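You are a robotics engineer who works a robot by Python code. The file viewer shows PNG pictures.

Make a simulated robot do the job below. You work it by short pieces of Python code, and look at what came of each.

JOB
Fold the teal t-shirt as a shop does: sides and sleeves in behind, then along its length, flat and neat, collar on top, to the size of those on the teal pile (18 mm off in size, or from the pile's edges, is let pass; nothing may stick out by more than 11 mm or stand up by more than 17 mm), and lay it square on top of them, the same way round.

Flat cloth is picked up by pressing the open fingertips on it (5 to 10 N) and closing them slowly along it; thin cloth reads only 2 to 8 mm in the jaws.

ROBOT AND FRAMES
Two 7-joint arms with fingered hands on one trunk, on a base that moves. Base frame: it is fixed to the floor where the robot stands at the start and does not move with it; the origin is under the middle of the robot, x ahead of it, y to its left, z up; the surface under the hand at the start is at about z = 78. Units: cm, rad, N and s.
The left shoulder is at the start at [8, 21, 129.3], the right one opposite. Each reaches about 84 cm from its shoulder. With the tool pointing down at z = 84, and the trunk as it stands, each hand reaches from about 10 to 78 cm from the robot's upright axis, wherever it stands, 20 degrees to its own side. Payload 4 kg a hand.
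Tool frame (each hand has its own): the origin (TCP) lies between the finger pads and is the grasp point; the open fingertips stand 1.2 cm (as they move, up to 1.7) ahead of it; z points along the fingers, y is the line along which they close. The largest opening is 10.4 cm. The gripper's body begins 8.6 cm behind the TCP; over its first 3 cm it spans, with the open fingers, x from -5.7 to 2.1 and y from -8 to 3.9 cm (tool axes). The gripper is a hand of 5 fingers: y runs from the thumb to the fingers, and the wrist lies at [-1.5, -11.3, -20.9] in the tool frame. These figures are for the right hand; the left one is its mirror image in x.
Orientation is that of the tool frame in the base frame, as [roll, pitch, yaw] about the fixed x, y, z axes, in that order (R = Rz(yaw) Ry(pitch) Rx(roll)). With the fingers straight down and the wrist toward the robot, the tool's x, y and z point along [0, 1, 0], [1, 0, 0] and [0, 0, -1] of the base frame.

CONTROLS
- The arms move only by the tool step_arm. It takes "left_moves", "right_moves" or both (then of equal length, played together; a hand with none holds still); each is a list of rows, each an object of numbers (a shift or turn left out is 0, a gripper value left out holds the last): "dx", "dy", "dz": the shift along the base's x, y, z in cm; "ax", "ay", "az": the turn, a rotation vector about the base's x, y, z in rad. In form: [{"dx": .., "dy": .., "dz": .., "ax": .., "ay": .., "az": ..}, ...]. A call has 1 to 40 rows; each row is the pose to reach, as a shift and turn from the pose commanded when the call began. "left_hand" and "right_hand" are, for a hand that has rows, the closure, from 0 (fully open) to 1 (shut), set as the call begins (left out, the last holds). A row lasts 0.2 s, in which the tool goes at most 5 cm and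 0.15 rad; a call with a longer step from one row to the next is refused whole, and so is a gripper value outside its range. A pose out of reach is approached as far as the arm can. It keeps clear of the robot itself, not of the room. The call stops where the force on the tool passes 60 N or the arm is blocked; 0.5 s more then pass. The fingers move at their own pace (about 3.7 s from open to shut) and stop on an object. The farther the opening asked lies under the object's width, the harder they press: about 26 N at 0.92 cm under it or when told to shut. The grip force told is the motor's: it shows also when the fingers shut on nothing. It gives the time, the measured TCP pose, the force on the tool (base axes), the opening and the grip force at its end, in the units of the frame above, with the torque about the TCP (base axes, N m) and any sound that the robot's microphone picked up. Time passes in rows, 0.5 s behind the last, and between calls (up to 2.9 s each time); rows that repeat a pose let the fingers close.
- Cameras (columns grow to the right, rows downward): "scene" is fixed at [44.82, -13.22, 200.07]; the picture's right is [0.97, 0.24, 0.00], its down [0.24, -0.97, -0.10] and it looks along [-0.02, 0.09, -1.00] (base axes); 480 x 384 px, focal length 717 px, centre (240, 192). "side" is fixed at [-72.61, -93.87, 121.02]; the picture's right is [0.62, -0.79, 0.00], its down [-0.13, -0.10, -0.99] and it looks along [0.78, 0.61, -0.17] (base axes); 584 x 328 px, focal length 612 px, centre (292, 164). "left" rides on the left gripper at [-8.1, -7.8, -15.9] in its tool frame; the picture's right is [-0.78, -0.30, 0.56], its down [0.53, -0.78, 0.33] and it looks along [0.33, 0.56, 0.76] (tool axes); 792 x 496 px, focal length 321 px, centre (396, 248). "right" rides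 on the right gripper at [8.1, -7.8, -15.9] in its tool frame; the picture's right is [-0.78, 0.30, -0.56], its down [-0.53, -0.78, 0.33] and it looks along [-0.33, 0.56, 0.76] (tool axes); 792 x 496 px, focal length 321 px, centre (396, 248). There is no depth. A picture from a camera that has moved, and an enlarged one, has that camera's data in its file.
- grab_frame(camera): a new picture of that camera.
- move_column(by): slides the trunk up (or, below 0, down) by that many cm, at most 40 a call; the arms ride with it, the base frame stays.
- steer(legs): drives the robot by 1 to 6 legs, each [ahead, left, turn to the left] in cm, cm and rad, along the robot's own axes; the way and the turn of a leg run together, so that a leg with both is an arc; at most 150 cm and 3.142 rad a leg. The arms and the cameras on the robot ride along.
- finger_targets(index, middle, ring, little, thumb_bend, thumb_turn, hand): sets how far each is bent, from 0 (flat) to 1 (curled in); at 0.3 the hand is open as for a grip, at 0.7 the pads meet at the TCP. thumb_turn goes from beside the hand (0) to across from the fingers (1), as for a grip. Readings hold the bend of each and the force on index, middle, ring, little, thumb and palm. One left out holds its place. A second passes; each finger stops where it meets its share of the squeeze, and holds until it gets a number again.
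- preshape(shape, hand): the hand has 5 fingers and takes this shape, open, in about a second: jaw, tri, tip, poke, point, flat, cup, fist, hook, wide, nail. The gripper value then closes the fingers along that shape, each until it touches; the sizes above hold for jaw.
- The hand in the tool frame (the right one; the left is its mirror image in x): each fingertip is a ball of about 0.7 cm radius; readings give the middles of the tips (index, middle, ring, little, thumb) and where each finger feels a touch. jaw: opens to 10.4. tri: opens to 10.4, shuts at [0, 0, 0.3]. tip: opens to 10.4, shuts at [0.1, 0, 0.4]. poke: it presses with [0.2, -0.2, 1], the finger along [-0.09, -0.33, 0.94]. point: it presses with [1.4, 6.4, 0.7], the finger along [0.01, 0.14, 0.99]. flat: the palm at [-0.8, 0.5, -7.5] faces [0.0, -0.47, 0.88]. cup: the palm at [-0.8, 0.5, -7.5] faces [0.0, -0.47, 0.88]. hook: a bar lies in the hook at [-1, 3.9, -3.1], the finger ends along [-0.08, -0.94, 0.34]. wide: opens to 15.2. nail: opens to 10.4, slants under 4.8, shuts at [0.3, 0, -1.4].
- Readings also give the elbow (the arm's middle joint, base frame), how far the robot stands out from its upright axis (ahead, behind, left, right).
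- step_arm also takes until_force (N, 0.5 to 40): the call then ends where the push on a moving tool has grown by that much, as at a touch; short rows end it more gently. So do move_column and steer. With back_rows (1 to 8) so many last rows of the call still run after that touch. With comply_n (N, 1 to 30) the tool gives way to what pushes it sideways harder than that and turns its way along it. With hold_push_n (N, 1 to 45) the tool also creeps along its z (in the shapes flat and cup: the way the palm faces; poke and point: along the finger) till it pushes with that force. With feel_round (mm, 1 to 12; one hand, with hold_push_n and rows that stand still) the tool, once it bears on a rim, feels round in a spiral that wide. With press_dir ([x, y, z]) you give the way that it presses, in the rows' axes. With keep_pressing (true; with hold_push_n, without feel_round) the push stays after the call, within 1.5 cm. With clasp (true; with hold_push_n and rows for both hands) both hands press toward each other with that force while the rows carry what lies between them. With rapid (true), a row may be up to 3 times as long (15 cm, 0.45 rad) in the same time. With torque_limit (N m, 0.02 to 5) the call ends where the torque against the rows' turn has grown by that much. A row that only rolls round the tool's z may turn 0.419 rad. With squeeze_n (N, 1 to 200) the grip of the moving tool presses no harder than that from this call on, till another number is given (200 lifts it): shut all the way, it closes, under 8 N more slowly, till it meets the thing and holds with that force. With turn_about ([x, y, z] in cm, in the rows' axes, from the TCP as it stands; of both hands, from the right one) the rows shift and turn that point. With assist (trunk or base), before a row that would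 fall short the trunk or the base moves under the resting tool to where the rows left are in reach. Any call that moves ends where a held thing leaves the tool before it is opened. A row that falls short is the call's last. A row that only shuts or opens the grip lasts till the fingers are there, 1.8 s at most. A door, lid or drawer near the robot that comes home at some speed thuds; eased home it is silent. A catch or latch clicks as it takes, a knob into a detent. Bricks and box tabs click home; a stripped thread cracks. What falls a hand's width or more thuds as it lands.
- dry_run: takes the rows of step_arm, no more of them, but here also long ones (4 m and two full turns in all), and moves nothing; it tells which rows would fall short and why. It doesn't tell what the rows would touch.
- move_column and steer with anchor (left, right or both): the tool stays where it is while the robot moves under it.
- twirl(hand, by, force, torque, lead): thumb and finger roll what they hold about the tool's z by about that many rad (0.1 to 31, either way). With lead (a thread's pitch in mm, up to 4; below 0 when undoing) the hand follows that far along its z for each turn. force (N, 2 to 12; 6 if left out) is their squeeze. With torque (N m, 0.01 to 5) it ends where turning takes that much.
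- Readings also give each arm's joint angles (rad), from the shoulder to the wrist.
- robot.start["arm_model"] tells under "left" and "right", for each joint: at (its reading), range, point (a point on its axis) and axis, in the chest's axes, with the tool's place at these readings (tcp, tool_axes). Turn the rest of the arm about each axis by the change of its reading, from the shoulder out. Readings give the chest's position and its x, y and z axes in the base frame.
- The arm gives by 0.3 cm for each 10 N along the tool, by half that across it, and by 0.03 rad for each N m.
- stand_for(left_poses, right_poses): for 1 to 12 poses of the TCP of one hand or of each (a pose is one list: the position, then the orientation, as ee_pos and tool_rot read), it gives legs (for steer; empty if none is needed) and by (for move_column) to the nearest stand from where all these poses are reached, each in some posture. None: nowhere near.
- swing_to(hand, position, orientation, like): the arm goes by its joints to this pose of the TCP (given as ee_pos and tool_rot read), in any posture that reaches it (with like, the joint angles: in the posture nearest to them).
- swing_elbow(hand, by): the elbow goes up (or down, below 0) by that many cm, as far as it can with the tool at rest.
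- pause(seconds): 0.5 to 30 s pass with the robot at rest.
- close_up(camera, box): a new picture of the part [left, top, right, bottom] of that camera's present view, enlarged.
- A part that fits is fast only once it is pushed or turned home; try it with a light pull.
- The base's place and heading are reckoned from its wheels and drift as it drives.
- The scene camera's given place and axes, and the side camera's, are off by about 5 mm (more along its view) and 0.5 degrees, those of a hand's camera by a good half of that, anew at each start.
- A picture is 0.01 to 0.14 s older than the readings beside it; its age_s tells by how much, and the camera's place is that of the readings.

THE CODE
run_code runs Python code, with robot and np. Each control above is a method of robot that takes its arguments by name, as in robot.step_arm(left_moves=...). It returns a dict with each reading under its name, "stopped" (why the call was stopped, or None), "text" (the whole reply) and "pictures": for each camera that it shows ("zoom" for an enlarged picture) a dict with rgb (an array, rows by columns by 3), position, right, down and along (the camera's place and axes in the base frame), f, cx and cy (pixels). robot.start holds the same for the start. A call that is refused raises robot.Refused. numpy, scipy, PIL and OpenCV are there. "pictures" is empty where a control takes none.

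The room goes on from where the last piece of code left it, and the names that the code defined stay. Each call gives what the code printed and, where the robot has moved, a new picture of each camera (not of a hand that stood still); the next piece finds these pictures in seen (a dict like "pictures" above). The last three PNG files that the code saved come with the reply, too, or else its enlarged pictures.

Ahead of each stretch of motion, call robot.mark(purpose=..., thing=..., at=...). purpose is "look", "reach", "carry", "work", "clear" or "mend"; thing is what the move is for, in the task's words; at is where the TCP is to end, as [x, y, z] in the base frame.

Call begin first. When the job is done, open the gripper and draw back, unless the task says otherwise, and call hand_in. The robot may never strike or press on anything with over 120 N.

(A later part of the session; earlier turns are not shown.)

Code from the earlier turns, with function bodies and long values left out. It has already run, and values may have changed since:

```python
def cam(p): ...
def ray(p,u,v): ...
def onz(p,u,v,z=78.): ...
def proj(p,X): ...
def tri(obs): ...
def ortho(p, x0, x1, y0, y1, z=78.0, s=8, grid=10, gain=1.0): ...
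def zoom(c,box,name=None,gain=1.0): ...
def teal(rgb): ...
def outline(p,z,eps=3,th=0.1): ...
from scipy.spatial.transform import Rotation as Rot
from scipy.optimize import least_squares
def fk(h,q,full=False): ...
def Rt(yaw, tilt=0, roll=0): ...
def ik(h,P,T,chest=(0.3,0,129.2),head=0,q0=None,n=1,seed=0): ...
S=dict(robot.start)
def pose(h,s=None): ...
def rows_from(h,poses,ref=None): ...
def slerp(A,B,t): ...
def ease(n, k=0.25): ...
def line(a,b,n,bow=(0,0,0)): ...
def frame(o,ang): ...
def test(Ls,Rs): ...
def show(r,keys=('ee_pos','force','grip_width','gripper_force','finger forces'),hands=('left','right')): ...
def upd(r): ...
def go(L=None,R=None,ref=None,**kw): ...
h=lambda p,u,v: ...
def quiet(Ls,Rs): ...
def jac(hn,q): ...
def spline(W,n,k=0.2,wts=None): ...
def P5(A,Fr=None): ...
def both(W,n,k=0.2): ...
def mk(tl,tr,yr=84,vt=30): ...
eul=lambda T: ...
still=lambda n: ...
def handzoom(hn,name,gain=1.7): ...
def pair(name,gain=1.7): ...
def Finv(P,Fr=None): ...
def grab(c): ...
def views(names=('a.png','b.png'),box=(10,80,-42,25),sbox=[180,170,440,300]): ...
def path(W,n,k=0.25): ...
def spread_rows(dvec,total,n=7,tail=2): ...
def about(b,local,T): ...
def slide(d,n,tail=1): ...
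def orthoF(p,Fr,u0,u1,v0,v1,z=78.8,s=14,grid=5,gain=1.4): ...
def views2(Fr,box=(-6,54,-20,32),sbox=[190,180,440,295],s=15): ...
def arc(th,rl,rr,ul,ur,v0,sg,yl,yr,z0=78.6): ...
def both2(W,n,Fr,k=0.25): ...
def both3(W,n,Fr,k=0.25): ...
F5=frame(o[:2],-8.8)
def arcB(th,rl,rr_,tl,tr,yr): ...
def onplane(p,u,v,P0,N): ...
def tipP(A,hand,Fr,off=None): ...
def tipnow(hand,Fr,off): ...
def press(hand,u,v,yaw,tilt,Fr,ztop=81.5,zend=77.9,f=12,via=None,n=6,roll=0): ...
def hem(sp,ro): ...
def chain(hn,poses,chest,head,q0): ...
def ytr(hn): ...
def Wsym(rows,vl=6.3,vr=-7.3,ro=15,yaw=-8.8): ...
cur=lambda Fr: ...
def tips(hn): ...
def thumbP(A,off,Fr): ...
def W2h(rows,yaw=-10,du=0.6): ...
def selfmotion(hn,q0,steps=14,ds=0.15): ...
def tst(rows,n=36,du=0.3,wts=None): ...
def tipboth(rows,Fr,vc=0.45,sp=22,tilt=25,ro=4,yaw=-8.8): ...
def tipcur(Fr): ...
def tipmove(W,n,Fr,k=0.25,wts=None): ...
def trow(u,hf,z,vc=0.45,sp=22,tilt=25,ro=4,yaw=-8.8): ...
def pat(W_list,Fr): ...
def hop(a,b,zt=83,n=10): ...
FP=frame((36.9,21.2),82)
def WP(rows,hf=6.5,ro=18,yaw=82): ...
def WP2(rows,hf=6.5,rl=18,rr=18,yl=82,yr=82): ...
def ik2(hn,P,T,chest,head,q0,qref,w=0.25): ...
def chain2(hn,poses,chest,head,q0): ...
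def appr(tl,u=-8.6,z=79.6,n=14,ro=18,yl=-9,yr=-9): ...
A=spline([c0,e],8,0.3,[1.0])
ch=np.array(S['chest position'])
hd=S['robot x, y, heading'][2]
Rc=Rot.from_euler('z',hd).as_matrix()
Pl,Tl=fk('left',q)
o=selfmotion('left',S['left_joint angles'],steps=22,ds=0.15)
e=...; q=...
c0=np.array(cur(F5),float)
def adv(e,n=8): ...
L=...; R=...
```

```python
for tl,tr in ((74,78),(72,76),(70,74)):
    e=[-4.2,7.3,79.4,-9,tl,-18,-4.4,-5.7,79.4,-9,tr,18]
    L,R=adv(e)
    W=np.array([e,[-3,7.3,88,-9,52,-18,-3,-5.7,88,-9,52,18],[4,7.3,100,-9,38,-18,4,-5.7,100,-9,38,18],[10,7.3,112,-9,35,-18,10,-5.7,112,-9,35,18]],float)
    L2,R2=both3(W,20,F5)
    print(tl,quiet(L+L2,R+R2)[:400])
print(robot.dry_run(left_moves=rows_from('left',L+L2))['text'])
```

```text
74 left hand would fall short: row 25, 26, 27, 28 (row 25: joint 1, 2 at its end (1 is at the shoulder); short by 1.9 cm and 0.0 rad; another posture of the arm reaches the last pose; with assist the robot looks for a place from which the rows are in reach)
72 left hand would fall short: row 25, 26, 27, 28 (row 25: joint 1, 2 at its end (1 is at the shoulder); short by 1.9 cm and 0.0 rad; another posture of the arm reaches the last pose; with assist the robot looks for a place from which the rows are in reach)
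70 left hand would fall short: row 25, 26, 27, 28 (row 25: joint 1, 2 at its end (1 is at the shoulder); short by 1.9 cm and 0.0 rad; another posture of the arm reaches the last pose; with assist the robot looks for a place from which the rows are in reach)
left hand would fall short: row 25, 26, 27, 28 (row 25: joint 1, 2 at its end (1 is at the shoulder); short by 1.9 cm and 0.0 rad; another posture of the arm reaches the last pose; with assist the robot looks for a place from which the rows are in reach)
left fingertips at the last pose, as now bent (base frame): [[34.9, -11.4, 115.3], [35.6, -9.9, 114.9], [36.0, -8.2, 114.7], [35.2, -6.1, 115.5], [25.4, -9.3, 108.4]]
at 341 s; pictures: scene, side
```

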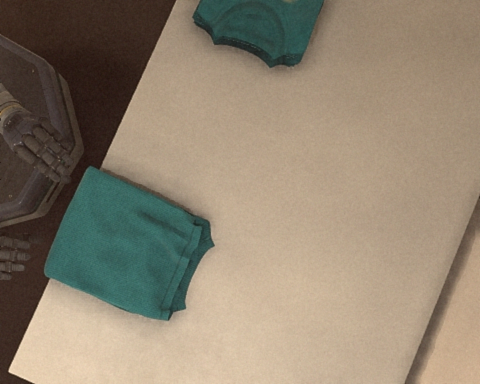

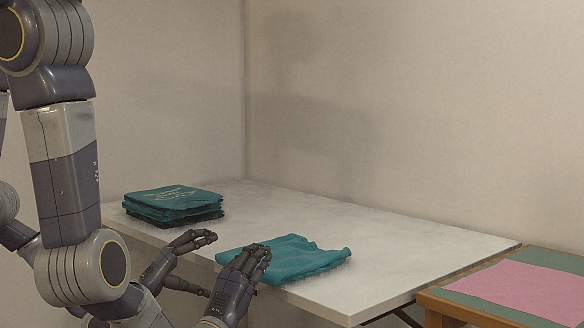

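```python
qL=np.array(S['left_joint angles'])
Pt,Tt=F5(-4.45,7.3,79.4),Rt(-9,82,-18)
Rch=np.array(S['chest axes']).T
print(ch+Rch@fk('left',qL)[0],pose('left')[0])
for q2 in (0.15,0.22,0.3,0.38,0.45):
    e,q,m=ik2('left',Pt,Tt,ch,hd,np.array([0.3,0.3,-1.8,0.6,-1.9,-1.6,2.7]),q2,3.0)
    print('q2',q2,round(e,2),np.round(q,2),round(m,2),'elbow',np.round(ch+Rch@fk('left',q,True)[2][3],1))
    o=[]
    for s in np.linspace(0,1,7):
        p_,t_=fk('left',qL+(q-qL)*s);o.append(Finv(ch+Rch@p_,F5).round(1).tolist()+[int(np.degrees(np.linalg.norm(Rot.from_matrix(Rch@t_@Tt.T).as_rotvec())))])
    print('   ',o)
```

```text
[11.83744829 -7.15711993 79.67005356] [12.03 -7.2  79.54]
q2 0.15 0.05 [-0.32  0.21 -0.54  0.41 -2.5  -1.55  2.91] 0.1 elbow [-13.7  18.8  94.5]
    [[-8.6, 7.3, 79.7, 0], [-10.5, 9.4, 76.8, 4], [-10.6, 11.6, 75.2, 6], [-9.3, 13.0, 75.0, 7], [-7.2, 12.9, 76.0, 6], [-5.3, 10.9, 77.7, 4], [-4.5, 7.4, 79.4, 0]]
q2 0.22 0.02 [-0.16  0.24 -0.92  0.41 -2.27 -1.58  2.87] 0.13 elbow [-12.   19.4  94.8]
    [[-8.6, 7.3, 79.7, 0], [-10.7, 9.3, 76.7, 3], [-11.1, 11.5, 75.1, 6], [-9.9, 12.9, 74.8, 7], [-7.8, 12.8, 75.7, 6], [-5.7, 11.0, 77.4, 3], [-4.5, 7.4, 79.4, 0]]
q2 0.3 0.01 [-0.06  0.3  -1.34  0.41 -1.94 -1.64  2.84] 0.16 elbow [-9.4 19.5 95.5]
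    [[-8.6, 7.3, 79.7, 0], [-11.1, 9.2, 76.6, 4], [-11.7, 11.5, 74.8, 6], [-10.6, 13.1, 74.4, 7], [-8.4, 13.1, 75.3, 6], [-6.0, 11.2, 77.1, 3], [-4.5, 7.4, 79.3, 0]]
q2 0.38 0.01 [-0.05  0.37 -1.69  0.4  -1.62 -1.71  2.82] 0.18 elbow [-6.9 18.8 96.4]
    [[-8.6, 7.3, 79.7, 0], [-11.5, 9.3, 76.4, 4], [-12.4, 11.7, 74.5, 6], [-11.2, 13.5, 74.0, 7], [-8.8, 13.6, 74.9, 6], [-6.2, 11.5, 76.8, 3], [-4.5, 7.4, 79.3, 0]]
q2 0.45 0.01 [-0.09  0.43 -1.94  0.41 -1.32 -1.77  2.83] 0.17 elbow [-5.1 17.6 97.3]
    [[-8.6, 7.3, 79.7, 0], [-12.0, 9.3, 76.3, 4], [-13.0, 12.0, 74.2, 7], [-11.8, 13.9, 73.5, 7], [-9.2, 14.1, 74.4, 6], [-6.3, 11.9, 76.5, 4], [-4.5, 7.4, 79.3, 0]]
at 341 s; pictures: none, as the robot has not moved
```

```python
Pt,Tt=F5(-5.6,7.3,79.4),Rt(-9,80,-18)
e,q,m=ik2('left',Pt,Tt,ch,hd,np.array([0.3,0.3,-1.8,0.6,-1.9,-1.6,2.7]),0.27,3.0);print(e,np.round(q,2),m)
for s in np.linspace(0,1,7):
    p_,t_=fk('left',qL+(q-qL)*s);print(Finv(ch+Rch@p_,F5).round(1).tolist(),end=' ')
robot.mark(purpose='reach',thing='teal t-shirt (fold end at the table edge)',at=Pt.tolist())
r=upd(robot.swing_to(hand='left',position=Pt.tolist(),orientation=Rot.from_matrix(Tt).as_euler('xyz').tolist(),like=q.tolist()));show(r)
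print(S['left_joint angles'],S['left_elbow'],cur(F5))
for tl,tr in ((82,82),(80,80)):
    e=[-4.38,7.3,79.4,-9,tl,-18,-4.5,-5.7,79.4,-9,tr,18]
    L,R=adv(e)
    W=np.array([e,[-3,7.3,88,-9,52,-18,-3,-5.7,88,-9,52,18],[4,7.3,100,-9,38,-18,4,-5.7,100,-9,38,18],[10,7.3,112,-9,35,-18,10,-5.7,112,-9,35,18]],float)
    L2,R2=both3(W,20,F5)
    print(tl,quiet(L+L2,R+R2)[:400])
```

```text
0.0072367121975195755 [ 0.13  0.27 -1.51  0.53 -1.95 -1.6   2.78] 0.21957838576602828
[-8.6, 7.3, 79.7] [-10.7, 8.8, 77.4] [-11.4, 10.6, 76.0] [-10.7, 11.8, 75.6] [-9.1, 11.8, 76.1] [-7.2, 10.4, 77.5] [-5.7, 7.4, 79.3] t 344.2 stopped None chest [-31.2, 2.38, 124.24]
  left {'ee_pos': [14.79, -7.65, 79.36], 'force': [1.0, -2.3, -0.2], 'grip_width': 10.19, 'gripper_force': 0.1, 'finger forces': [0.0, 0.0, 0.0, 0.0, 0.1, 0.1]}
  right {'ee_pos': [10.09, -20.08, 79.62], 'force': [0.8, -1.2, 1.6], 'grip_width': 9.71, 'gripper_force': 0.1, 'finger forces': [0.0, 0.0, 0.0, 0.0, 0.0, 0.0]}
[0.152, 0.264, -1.517, 0.543, -1.976, -1.593, 2.779] [-10.0, 21.5, 95.3] [np.float64(-5.6), np.float64(7.28), np.float64(79.36), np.float64(-8.965527333697487), np.float64(79.81069771594792), np.float64(-18.104535709783814), np.float64(-8.34), np.float64(-5.73), np.float64(79.62), np.float64(-8.292455685368793), np.float64(81.81873422835316), np.float64(17.582223643985017)]
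82 every row is in reach
80 every row is in reach
at 345 s; pictures: scene, right, left, side
```

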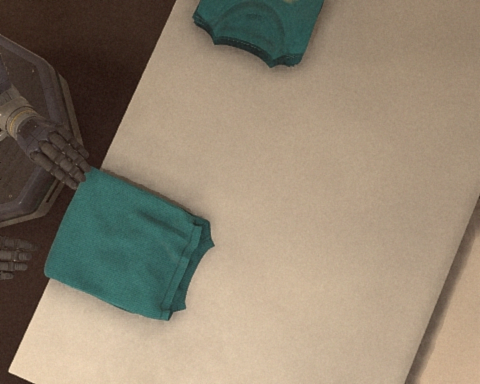

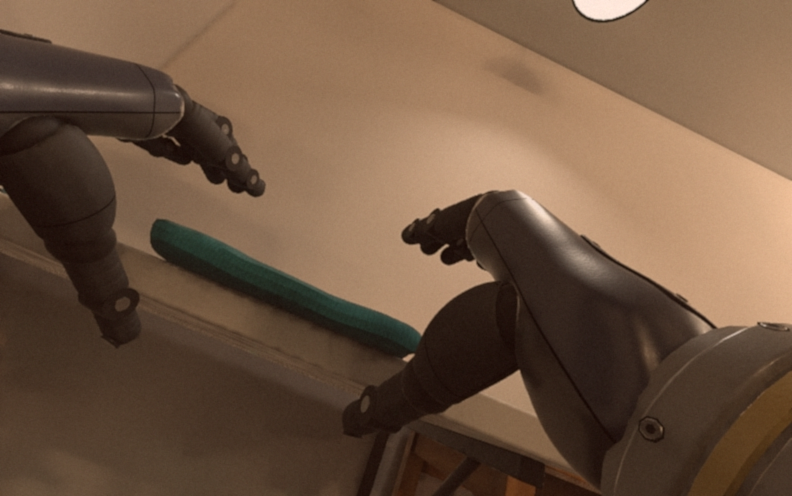

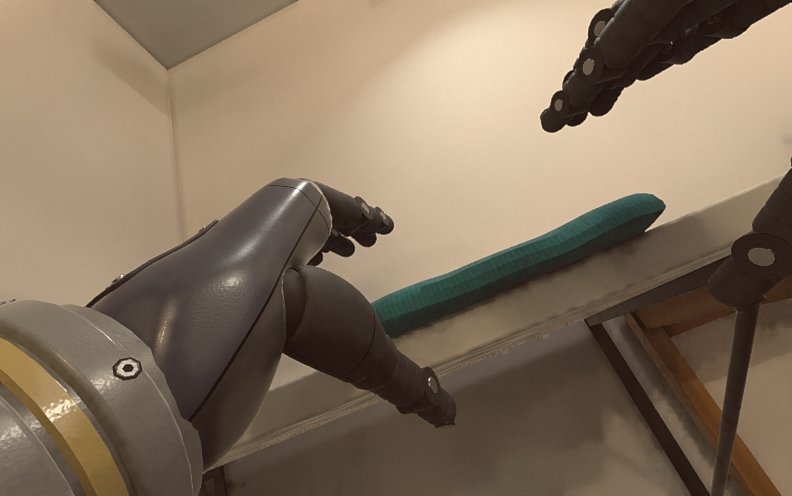

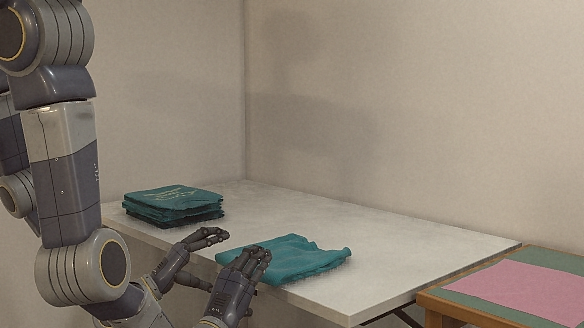

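```python
e=[-4.4,7.3,79.4,-9,81,-18,-4.53,-5.7,79.4,-9,81,18]
L,R=adv(e,8);L+=L[-1:];R+=R[-1:]
q=quiet(L,R);print(q)
if q.startswith('every'):
    robot.mark(purpose='reach',thing='teal t-shirt (fold end at the table edge)',at=F5(-4.4,7.3,79.4).tolist())
    go(L,R,left_hand=0.58,right_hand=0.58,squeeze_n=18)
    print(cur(F5))
    for hn in ('left','right'): print(hn,[Finv(t,F5).tolist() for t in tips(hn)],S[hn+'_joint angles'])
    zoom('left',[300,170,600,420],'a.png',1.9);zoom('right',[192,170,492,420],'b.png',1.9);zoom('scene',[10,140,150,290],'c.png',1.7)
```

```text
every row is in reach
t 349.6 stopped None chest [-31.18, 2.39, 124.24]
  left {'ee_pos': [15.96, -7.75, 79.42], 'force': [0.1, -3.4, -0.9], 'grip_width': 4.32, 'gripper_force': 0.0, 'finger forces': [0.0, 0.0, 0.0, 0.1, 0.0, 0.0]}
  right {'ee_pos': [13.85, -20.58, 79.42], 'force': [0.9, -1.5, 2.2], 'grip_width': 4.21, 'gripper_force': 0.0, 'finger forces': [0.0, 0.1, 0.0, 0.0, 0.0, 0.0]}
[np.float64(-4.43), np.float64(7.36), np.float64(79.42), np.float64(-9.524662570344338), np.float64(81.18328498575228), np.float64(-17.067165857697418), np.float64(-4.55), np.float64(-5.65), np.float64(79.42), np.float64(-7.36606346347556), np.float64(81.28672168511534), np.float64(16.091057944439406)]
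left [[-3.83, 6.68, 82.25], [-3.29, 8.27, 82.16], [-3.18, 9.88, 82.32], [-3.72, 11.66, 82.55], [-4.57, 7.24, 76.44]] [0.017, 0.304, -1.45, 0.459, -1.909, -1.63, 2.806]
right [[-3.95, -4.9, 82.18], [-3.33, -6.56, 82.09], [-3.31, -8.25, 82.2], [-3.95, -10.08, 82.41], [-4.75, -5.65, 76.42]] [0.632, 0.29, -1.487, 0.482, 0.525, 1.494, 0.063]
at 350 s; pictures: scene, right, left, side, a.png, b.png, c.png
```

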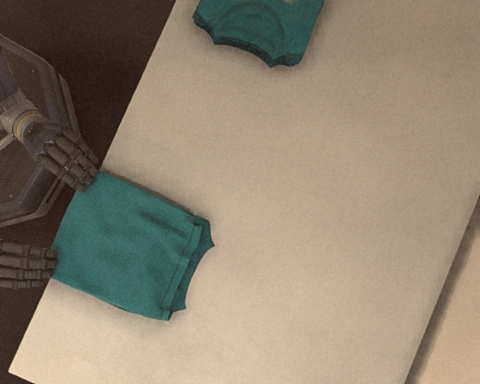

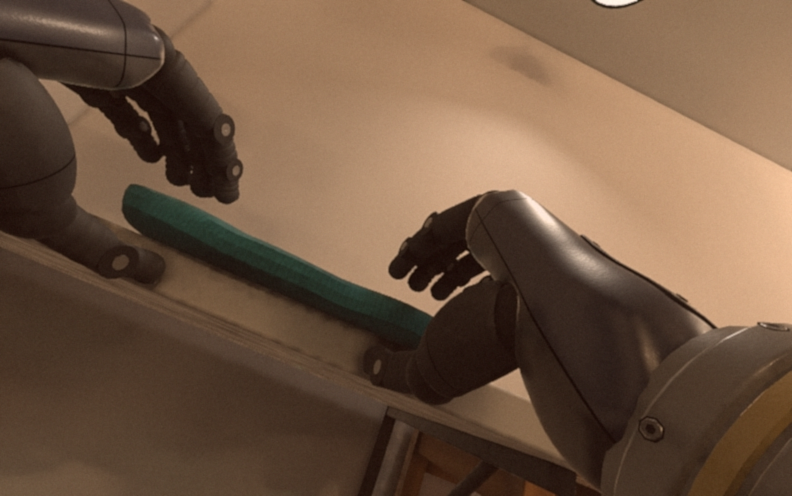

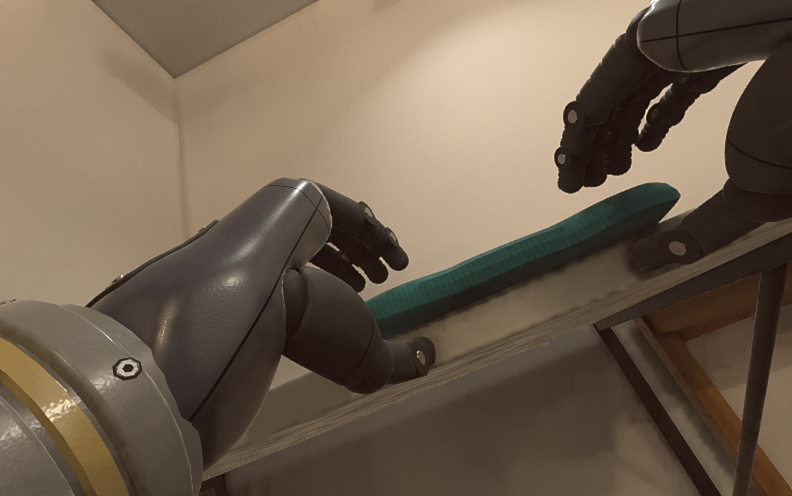

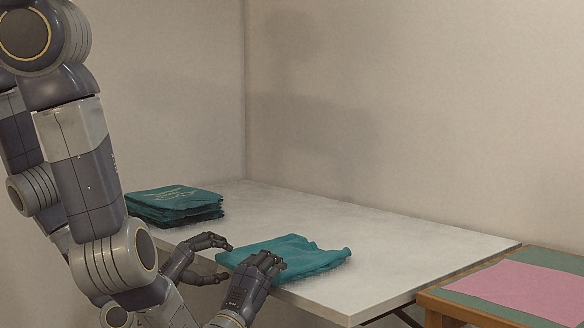

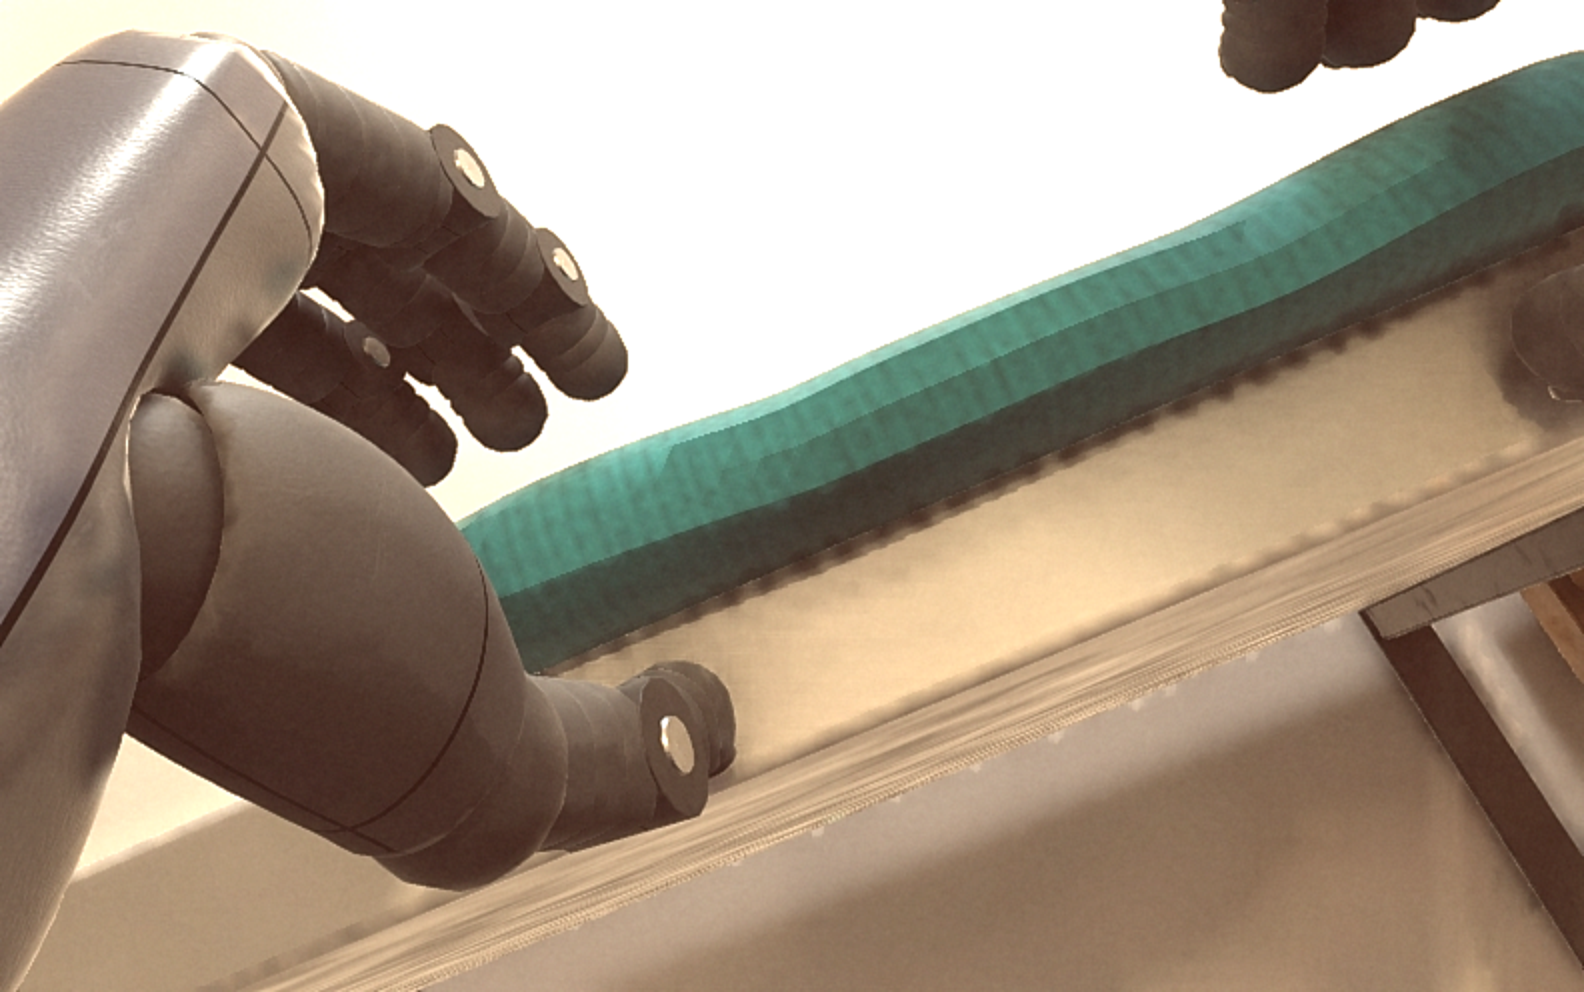

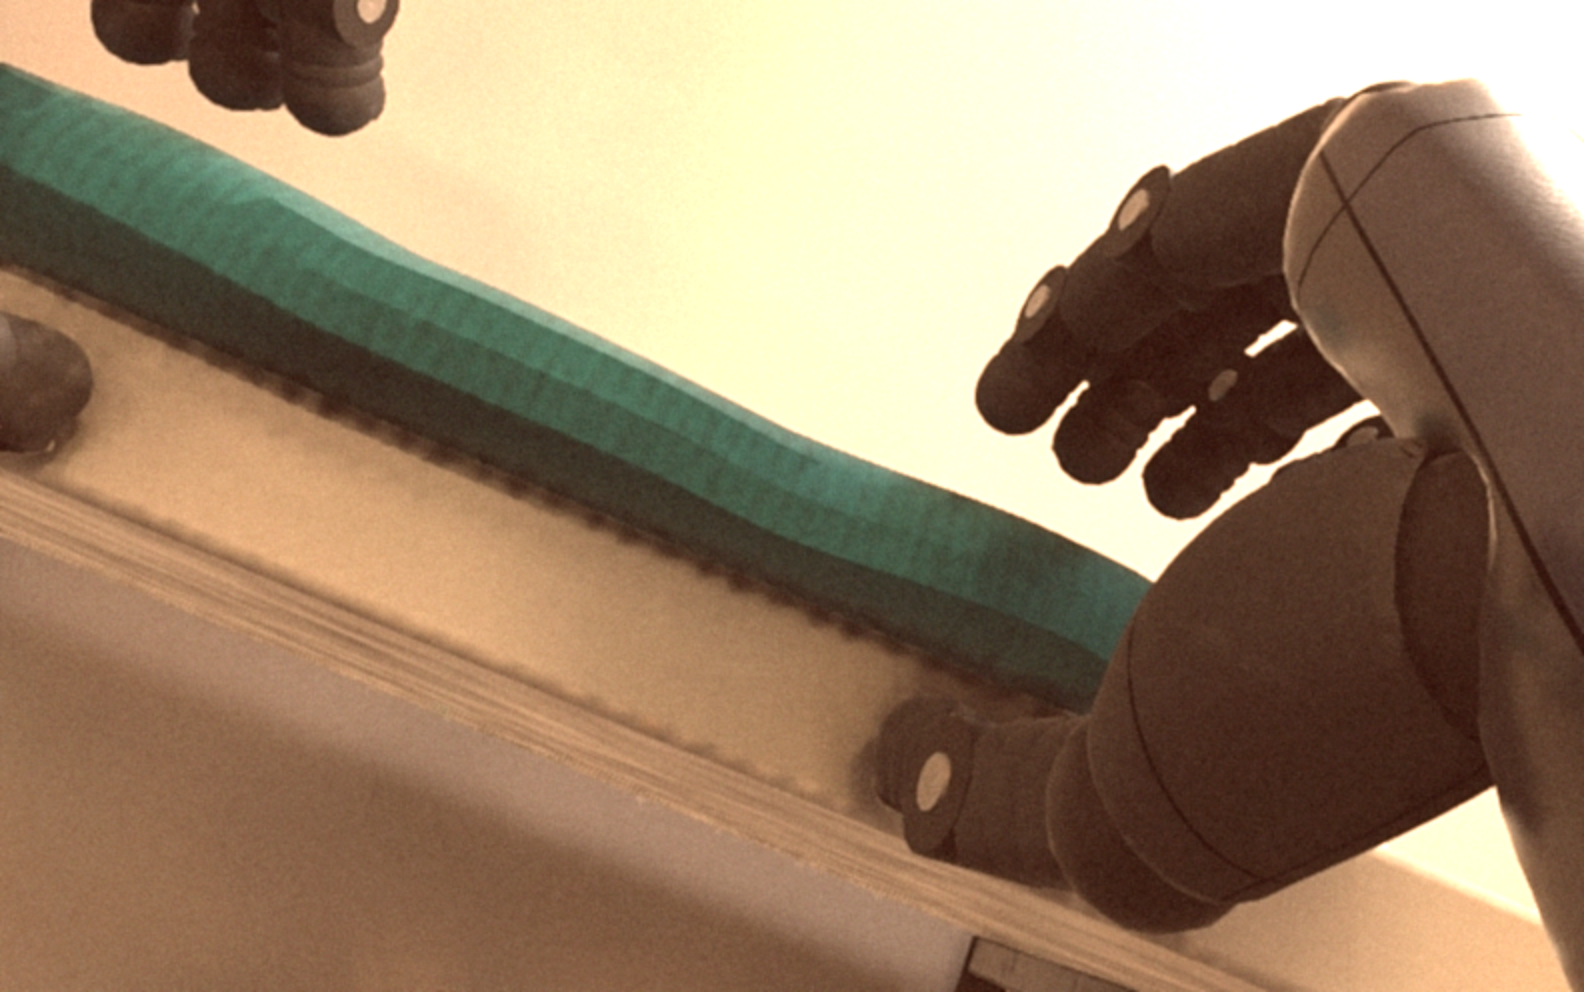

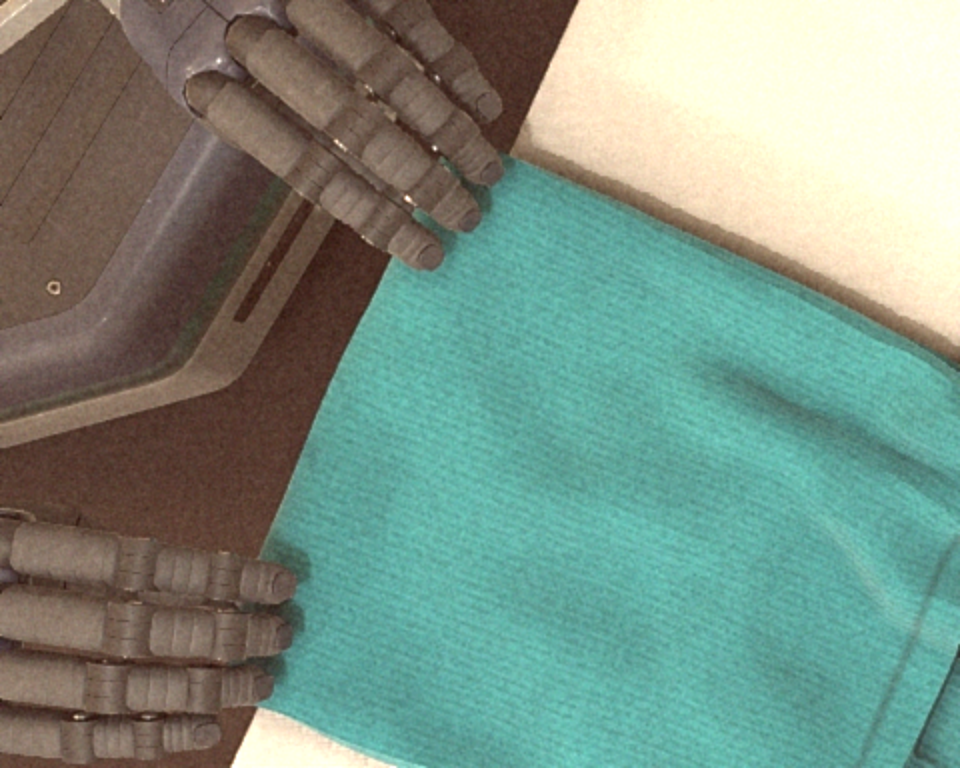

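```python
robot.mark(purpose='reach',thing='teal t-shirt (clamp the fold end)',at=F5(-4.35,7.3,79.4).tolist())
d=F5(0.1,0,0)-F5(0,0,0)
rw=[dict(dx=float(d[0]),dy=float(d[1]))]*9
r=upd(robot.step_arm(left_moves=rw,right_moves=rw,left_hand=1.0,right_hand=1.0,squeeze_n=18));show(r)
print(cur(F5))
for hn in ('left','right'): print(hn,[Finv(t,F5).tolist() for t in tips(hn)],S[hn+'_joint angles'])
zoom('left',[300,150,720,420],'a.png',1.9);zoom('right',[72,150,492,420],'b.png',1.9);orthoF(grab('scene'),F5,-12,24,-20,22,s=18).save('c.png')
```

```text
t 351.9 stopped None chest [-31.4, 2.39, 124.25]
  left {'ee_pos': [15.81, -7.83, 79.41], 'force': [-4.1, -2.4, -0.4], 'grip_width': 0.0, 'gripper_force': 18.5, 'finger forces': [0.0, 0.1, 0.0, 0.0, 4.4, 0.0]}
  right {'ee_pos': [13.62, -20.57, 79.26], 'force': [-7.5, -0.8, 2.6], 'grip_width': 0.0, 'gripper_force': 18.0, 'finger forces': [0.0, 0.0, 0.0, 0.1, 8.8, 0.0]}
[np.float64(-4.56), np.float64(7.25), np.float64(79.41), np.float64(-9.970595512398987), np.float64(81.07367702631362), np.float64(-16.853008984033817), np.float64(-4.78), np.float64(-5.67), np.float64(79.26), np.float64(-7.738839820255977), np.float64(80.90903648306347), np.float64(16.541503153756807)]
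left [[-4.28, 6.66, 79.7], [-3.66, 8.25, 79.65], [-3.5, 9.92, 79.36], [-4.45, 11.7, 79.62], [-4.26, 7.29, 77.99]] [0.012, 0.304, -1.449, 0.456, -1.906, -1.628, 2.81]
right [[-4.54, -5.13, 79.56], [-3.97, -6.59, 79.38], [-3.87, -8.33, 79.28], [-4.59, -10.07, 79.45], [-4.52, -5.45, 77.8]] [0.634, 0.288, -1.489, 0.478, 0.525, 1.491, 0.065]
at 352 s; pictures: scene, right, left, side, a.png, b.png, c.png
```

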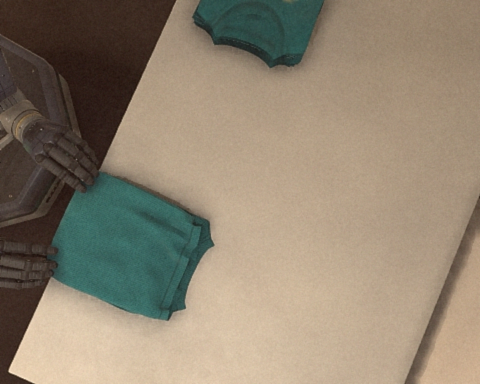

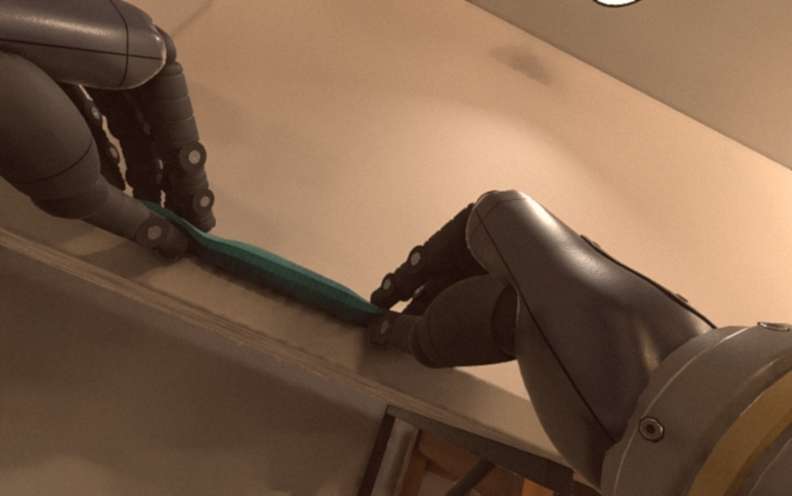

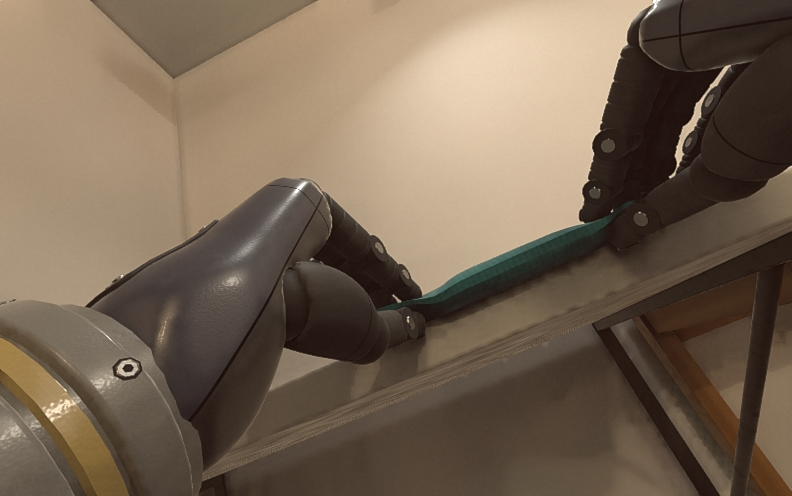

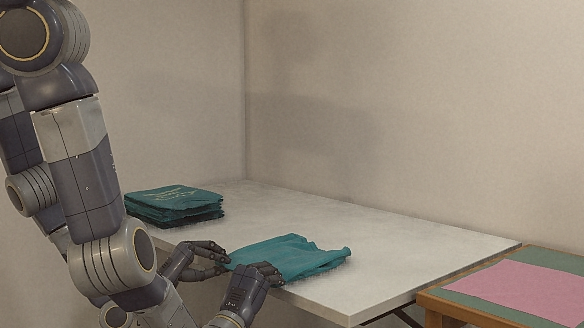

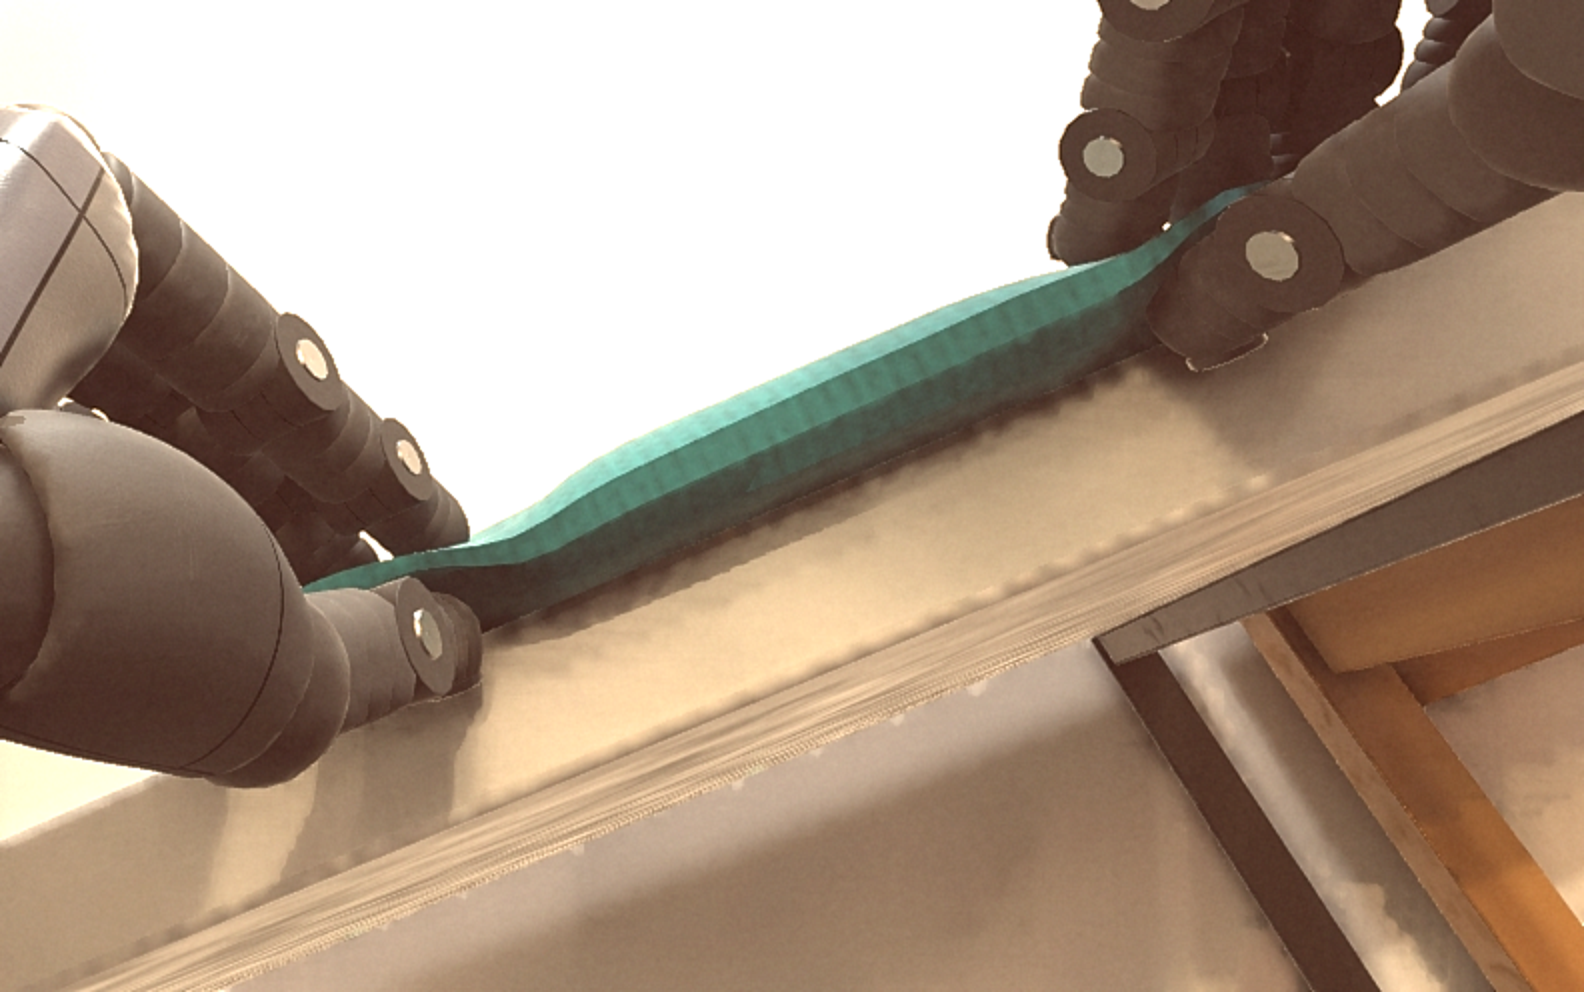

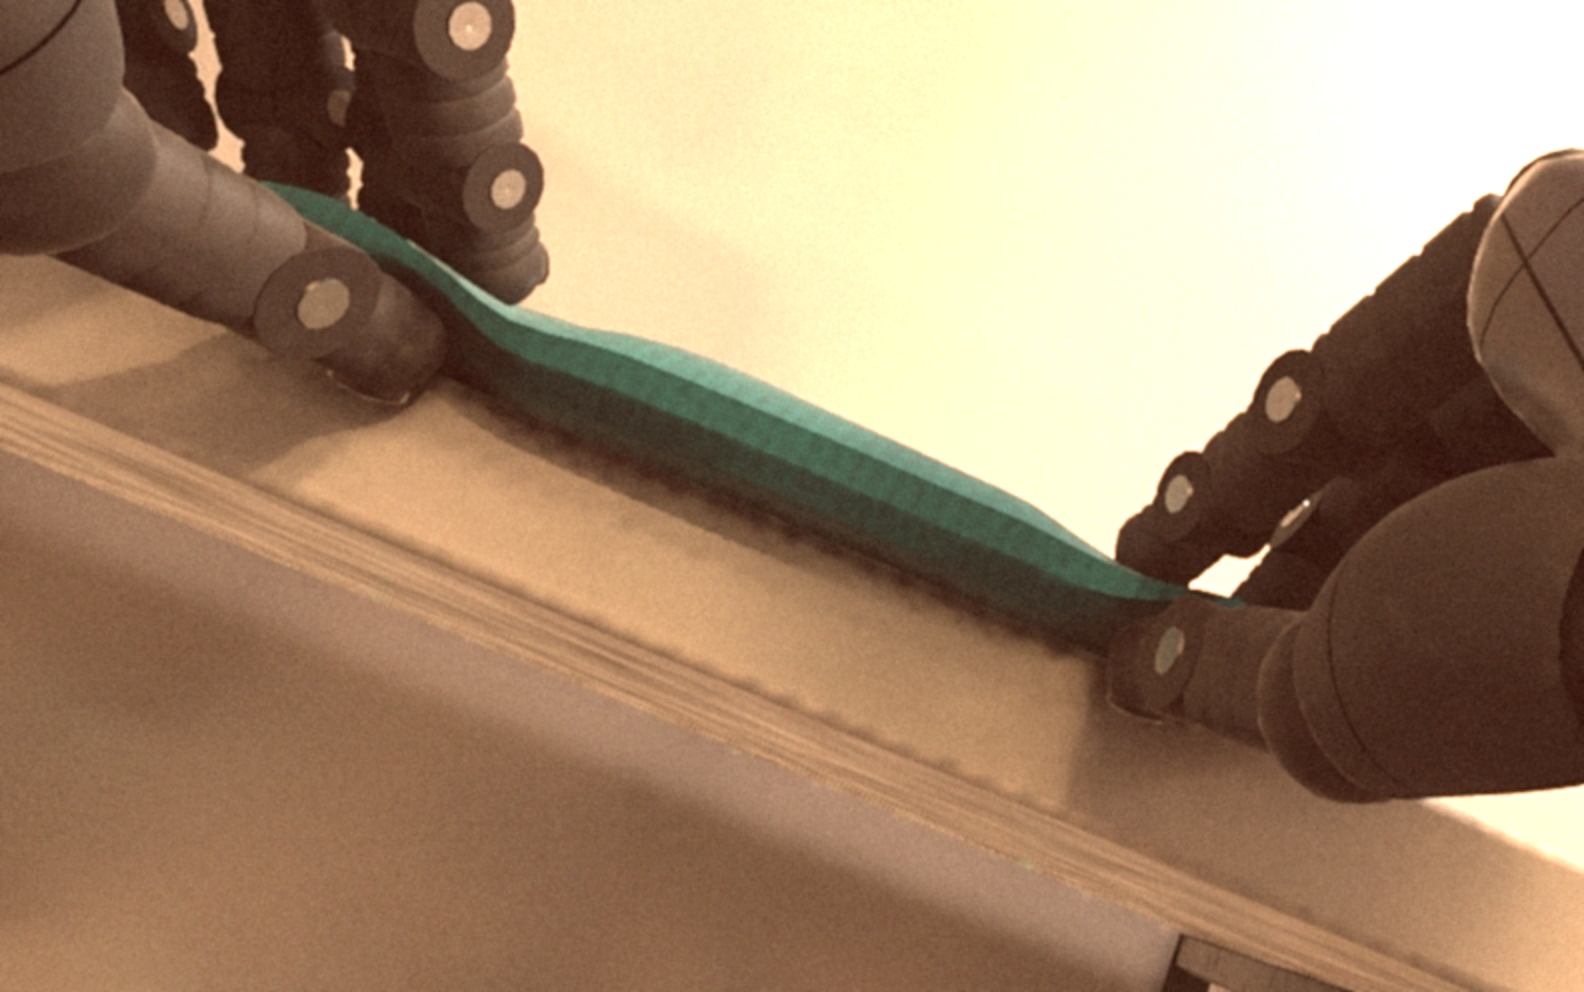

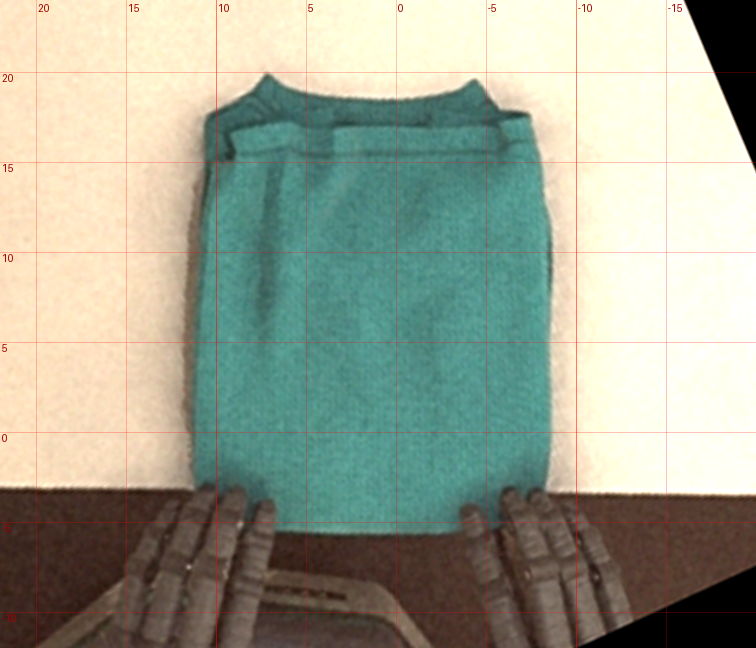

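```python
B0=np.array(S['robot x, y, heading']);zc0=S['chest position'][2]
def emul(poses,st,zc):
    R_=Rot.from_euler('z',B0[2]-st[2]).as_matrix()
    return [(R_@(P-np.array([st[0],st[1],0]))+np.array([B0[0],B0[1],zc0-zc]),R_@T) for P,T in poses]
lay=[(-1,110,25),(0,107,25),(3.5,103,22),(9,98.5,15),(15,93,3),(20,88.8,-12),(22.7,87,-22),(26,88.5,-22)]
Wl=WP2(lay);LL,RR=P5(Wl[:,:6],FP),P5(Wl[:,6:],FP)
Wup=np.array([cur(F5),[-3,7.3,88,-9,52,-18,-3,-5.7,88,-9,52,18],[4,7.3,100,-9,38,-18,4,-5.7,100,-9,38,18],[8,7.3,109,-9,30,-18,8,-5.7,109,-9,30,18]],float)
Lu,Ru=P5(Wup[1:,:6],F5),P5(Wup[1:,6:],F5)
ps=lambda PT:[list(map(float,np.r_[P,Rot.from_matrix(T).as_euler('xyz')])) for P,T in PT]
r=robot.stand_for(left_poses=ps(LL),right_poses=ps(RR));print(r['text'][:600])
import re
def test(st,zc,LL=LL,RR=RR):
    t=quiet(Lu+emul(LL,st,zc),Ru+emul(RR,st,zc))
    return t[:330]
for st,zc in (((-12,8,0.9),124),((-7,2,0.9),124),((-7,8,0.9),124),((-7,2,1.1),124),((-2,0,1.0),128),((-4,-4,0.9),128),((-12,10,0.6),128)):
    print(st,zc,test(st,zc));print()
```

```text
legs: [[37.5, 15.0, 0.0], [0.0, 0.0, 1.571]]
by: 10.0
(-12, 8, 0.9) 124 left hand would fall short: row 4 (row 4: the arm would meet the other arm; short by 2.1 cm and 0.017 rad; another posture of the arm reaches the last pose; with assist the robot looks for a place from which the rows are in reach) | right hand would fall short: row 11 (row 11: joint 4 at its end (1 is at the shoulder); short by 

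(-7, 2, 0.9) 124 right hand would fall short: row 11 (row 11: joint 4 at its end (1 is at the shoulder); short by 3.6 cm and 0.017 rad; no clear posture reaches the last pose from here; it does with the base 10.0 cm ahead and 0.0 to the left; it does with the tool turned by [0

(-7, 8, 0.9) 124 left hand would fall short: row 4, 5, 6 (row 4: the arm would meet the other arm; short by 5.3 cm and 0.052 rad; another posture of the arm reaches the last pose; with assist the robot looks for a place from which the rows are in reach)

(-7, 2, 1.1) 124 left hand would fall short: row 4, 5, 6 (row 4: the arm would meet the other arm; short by 4.8 cm and 0.035 rad; another posture of the arm reaches the last pose; with assist the robot looks for a place from which the rows are in reach) | right hand would fall short: row 5 (row 5: the arm would meet the other arm; short by 2.2 c

(-2, 0, 1.0) 128 left hand would fall short: row 4 (row 4: the arm would meet the other arm; short by 1.5 cm and 0.017 rad; another posture of the arm reaches the last pose; with assist the robot looks for a place from which the rows are in reach)

(-4, -4, 0.9) 128 right hand would fall short: row 10, 11 (row 10: joint 4 at its end (1 is at the shoulder); short by 2.4 cm and 0.122 rad; no clear posture reaches the last pose from here; it does with the base 10.0 cm ahead and 0.0 to the left and the trunk moved by -15.0; w

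(-12, 10, 0.6) 128 right hand would fall short: row 9, 10, 11 (row 9: joint 4 at its end (1 is at the shoulder); short by 0.7 cm and 0.035 rad; no clear posture reaches the last pose from here; it does with the base 10.0 cm ahead and 0.0 to the left and the trunk moved by -15.0;
at 352 s; pictures: scene, side
```

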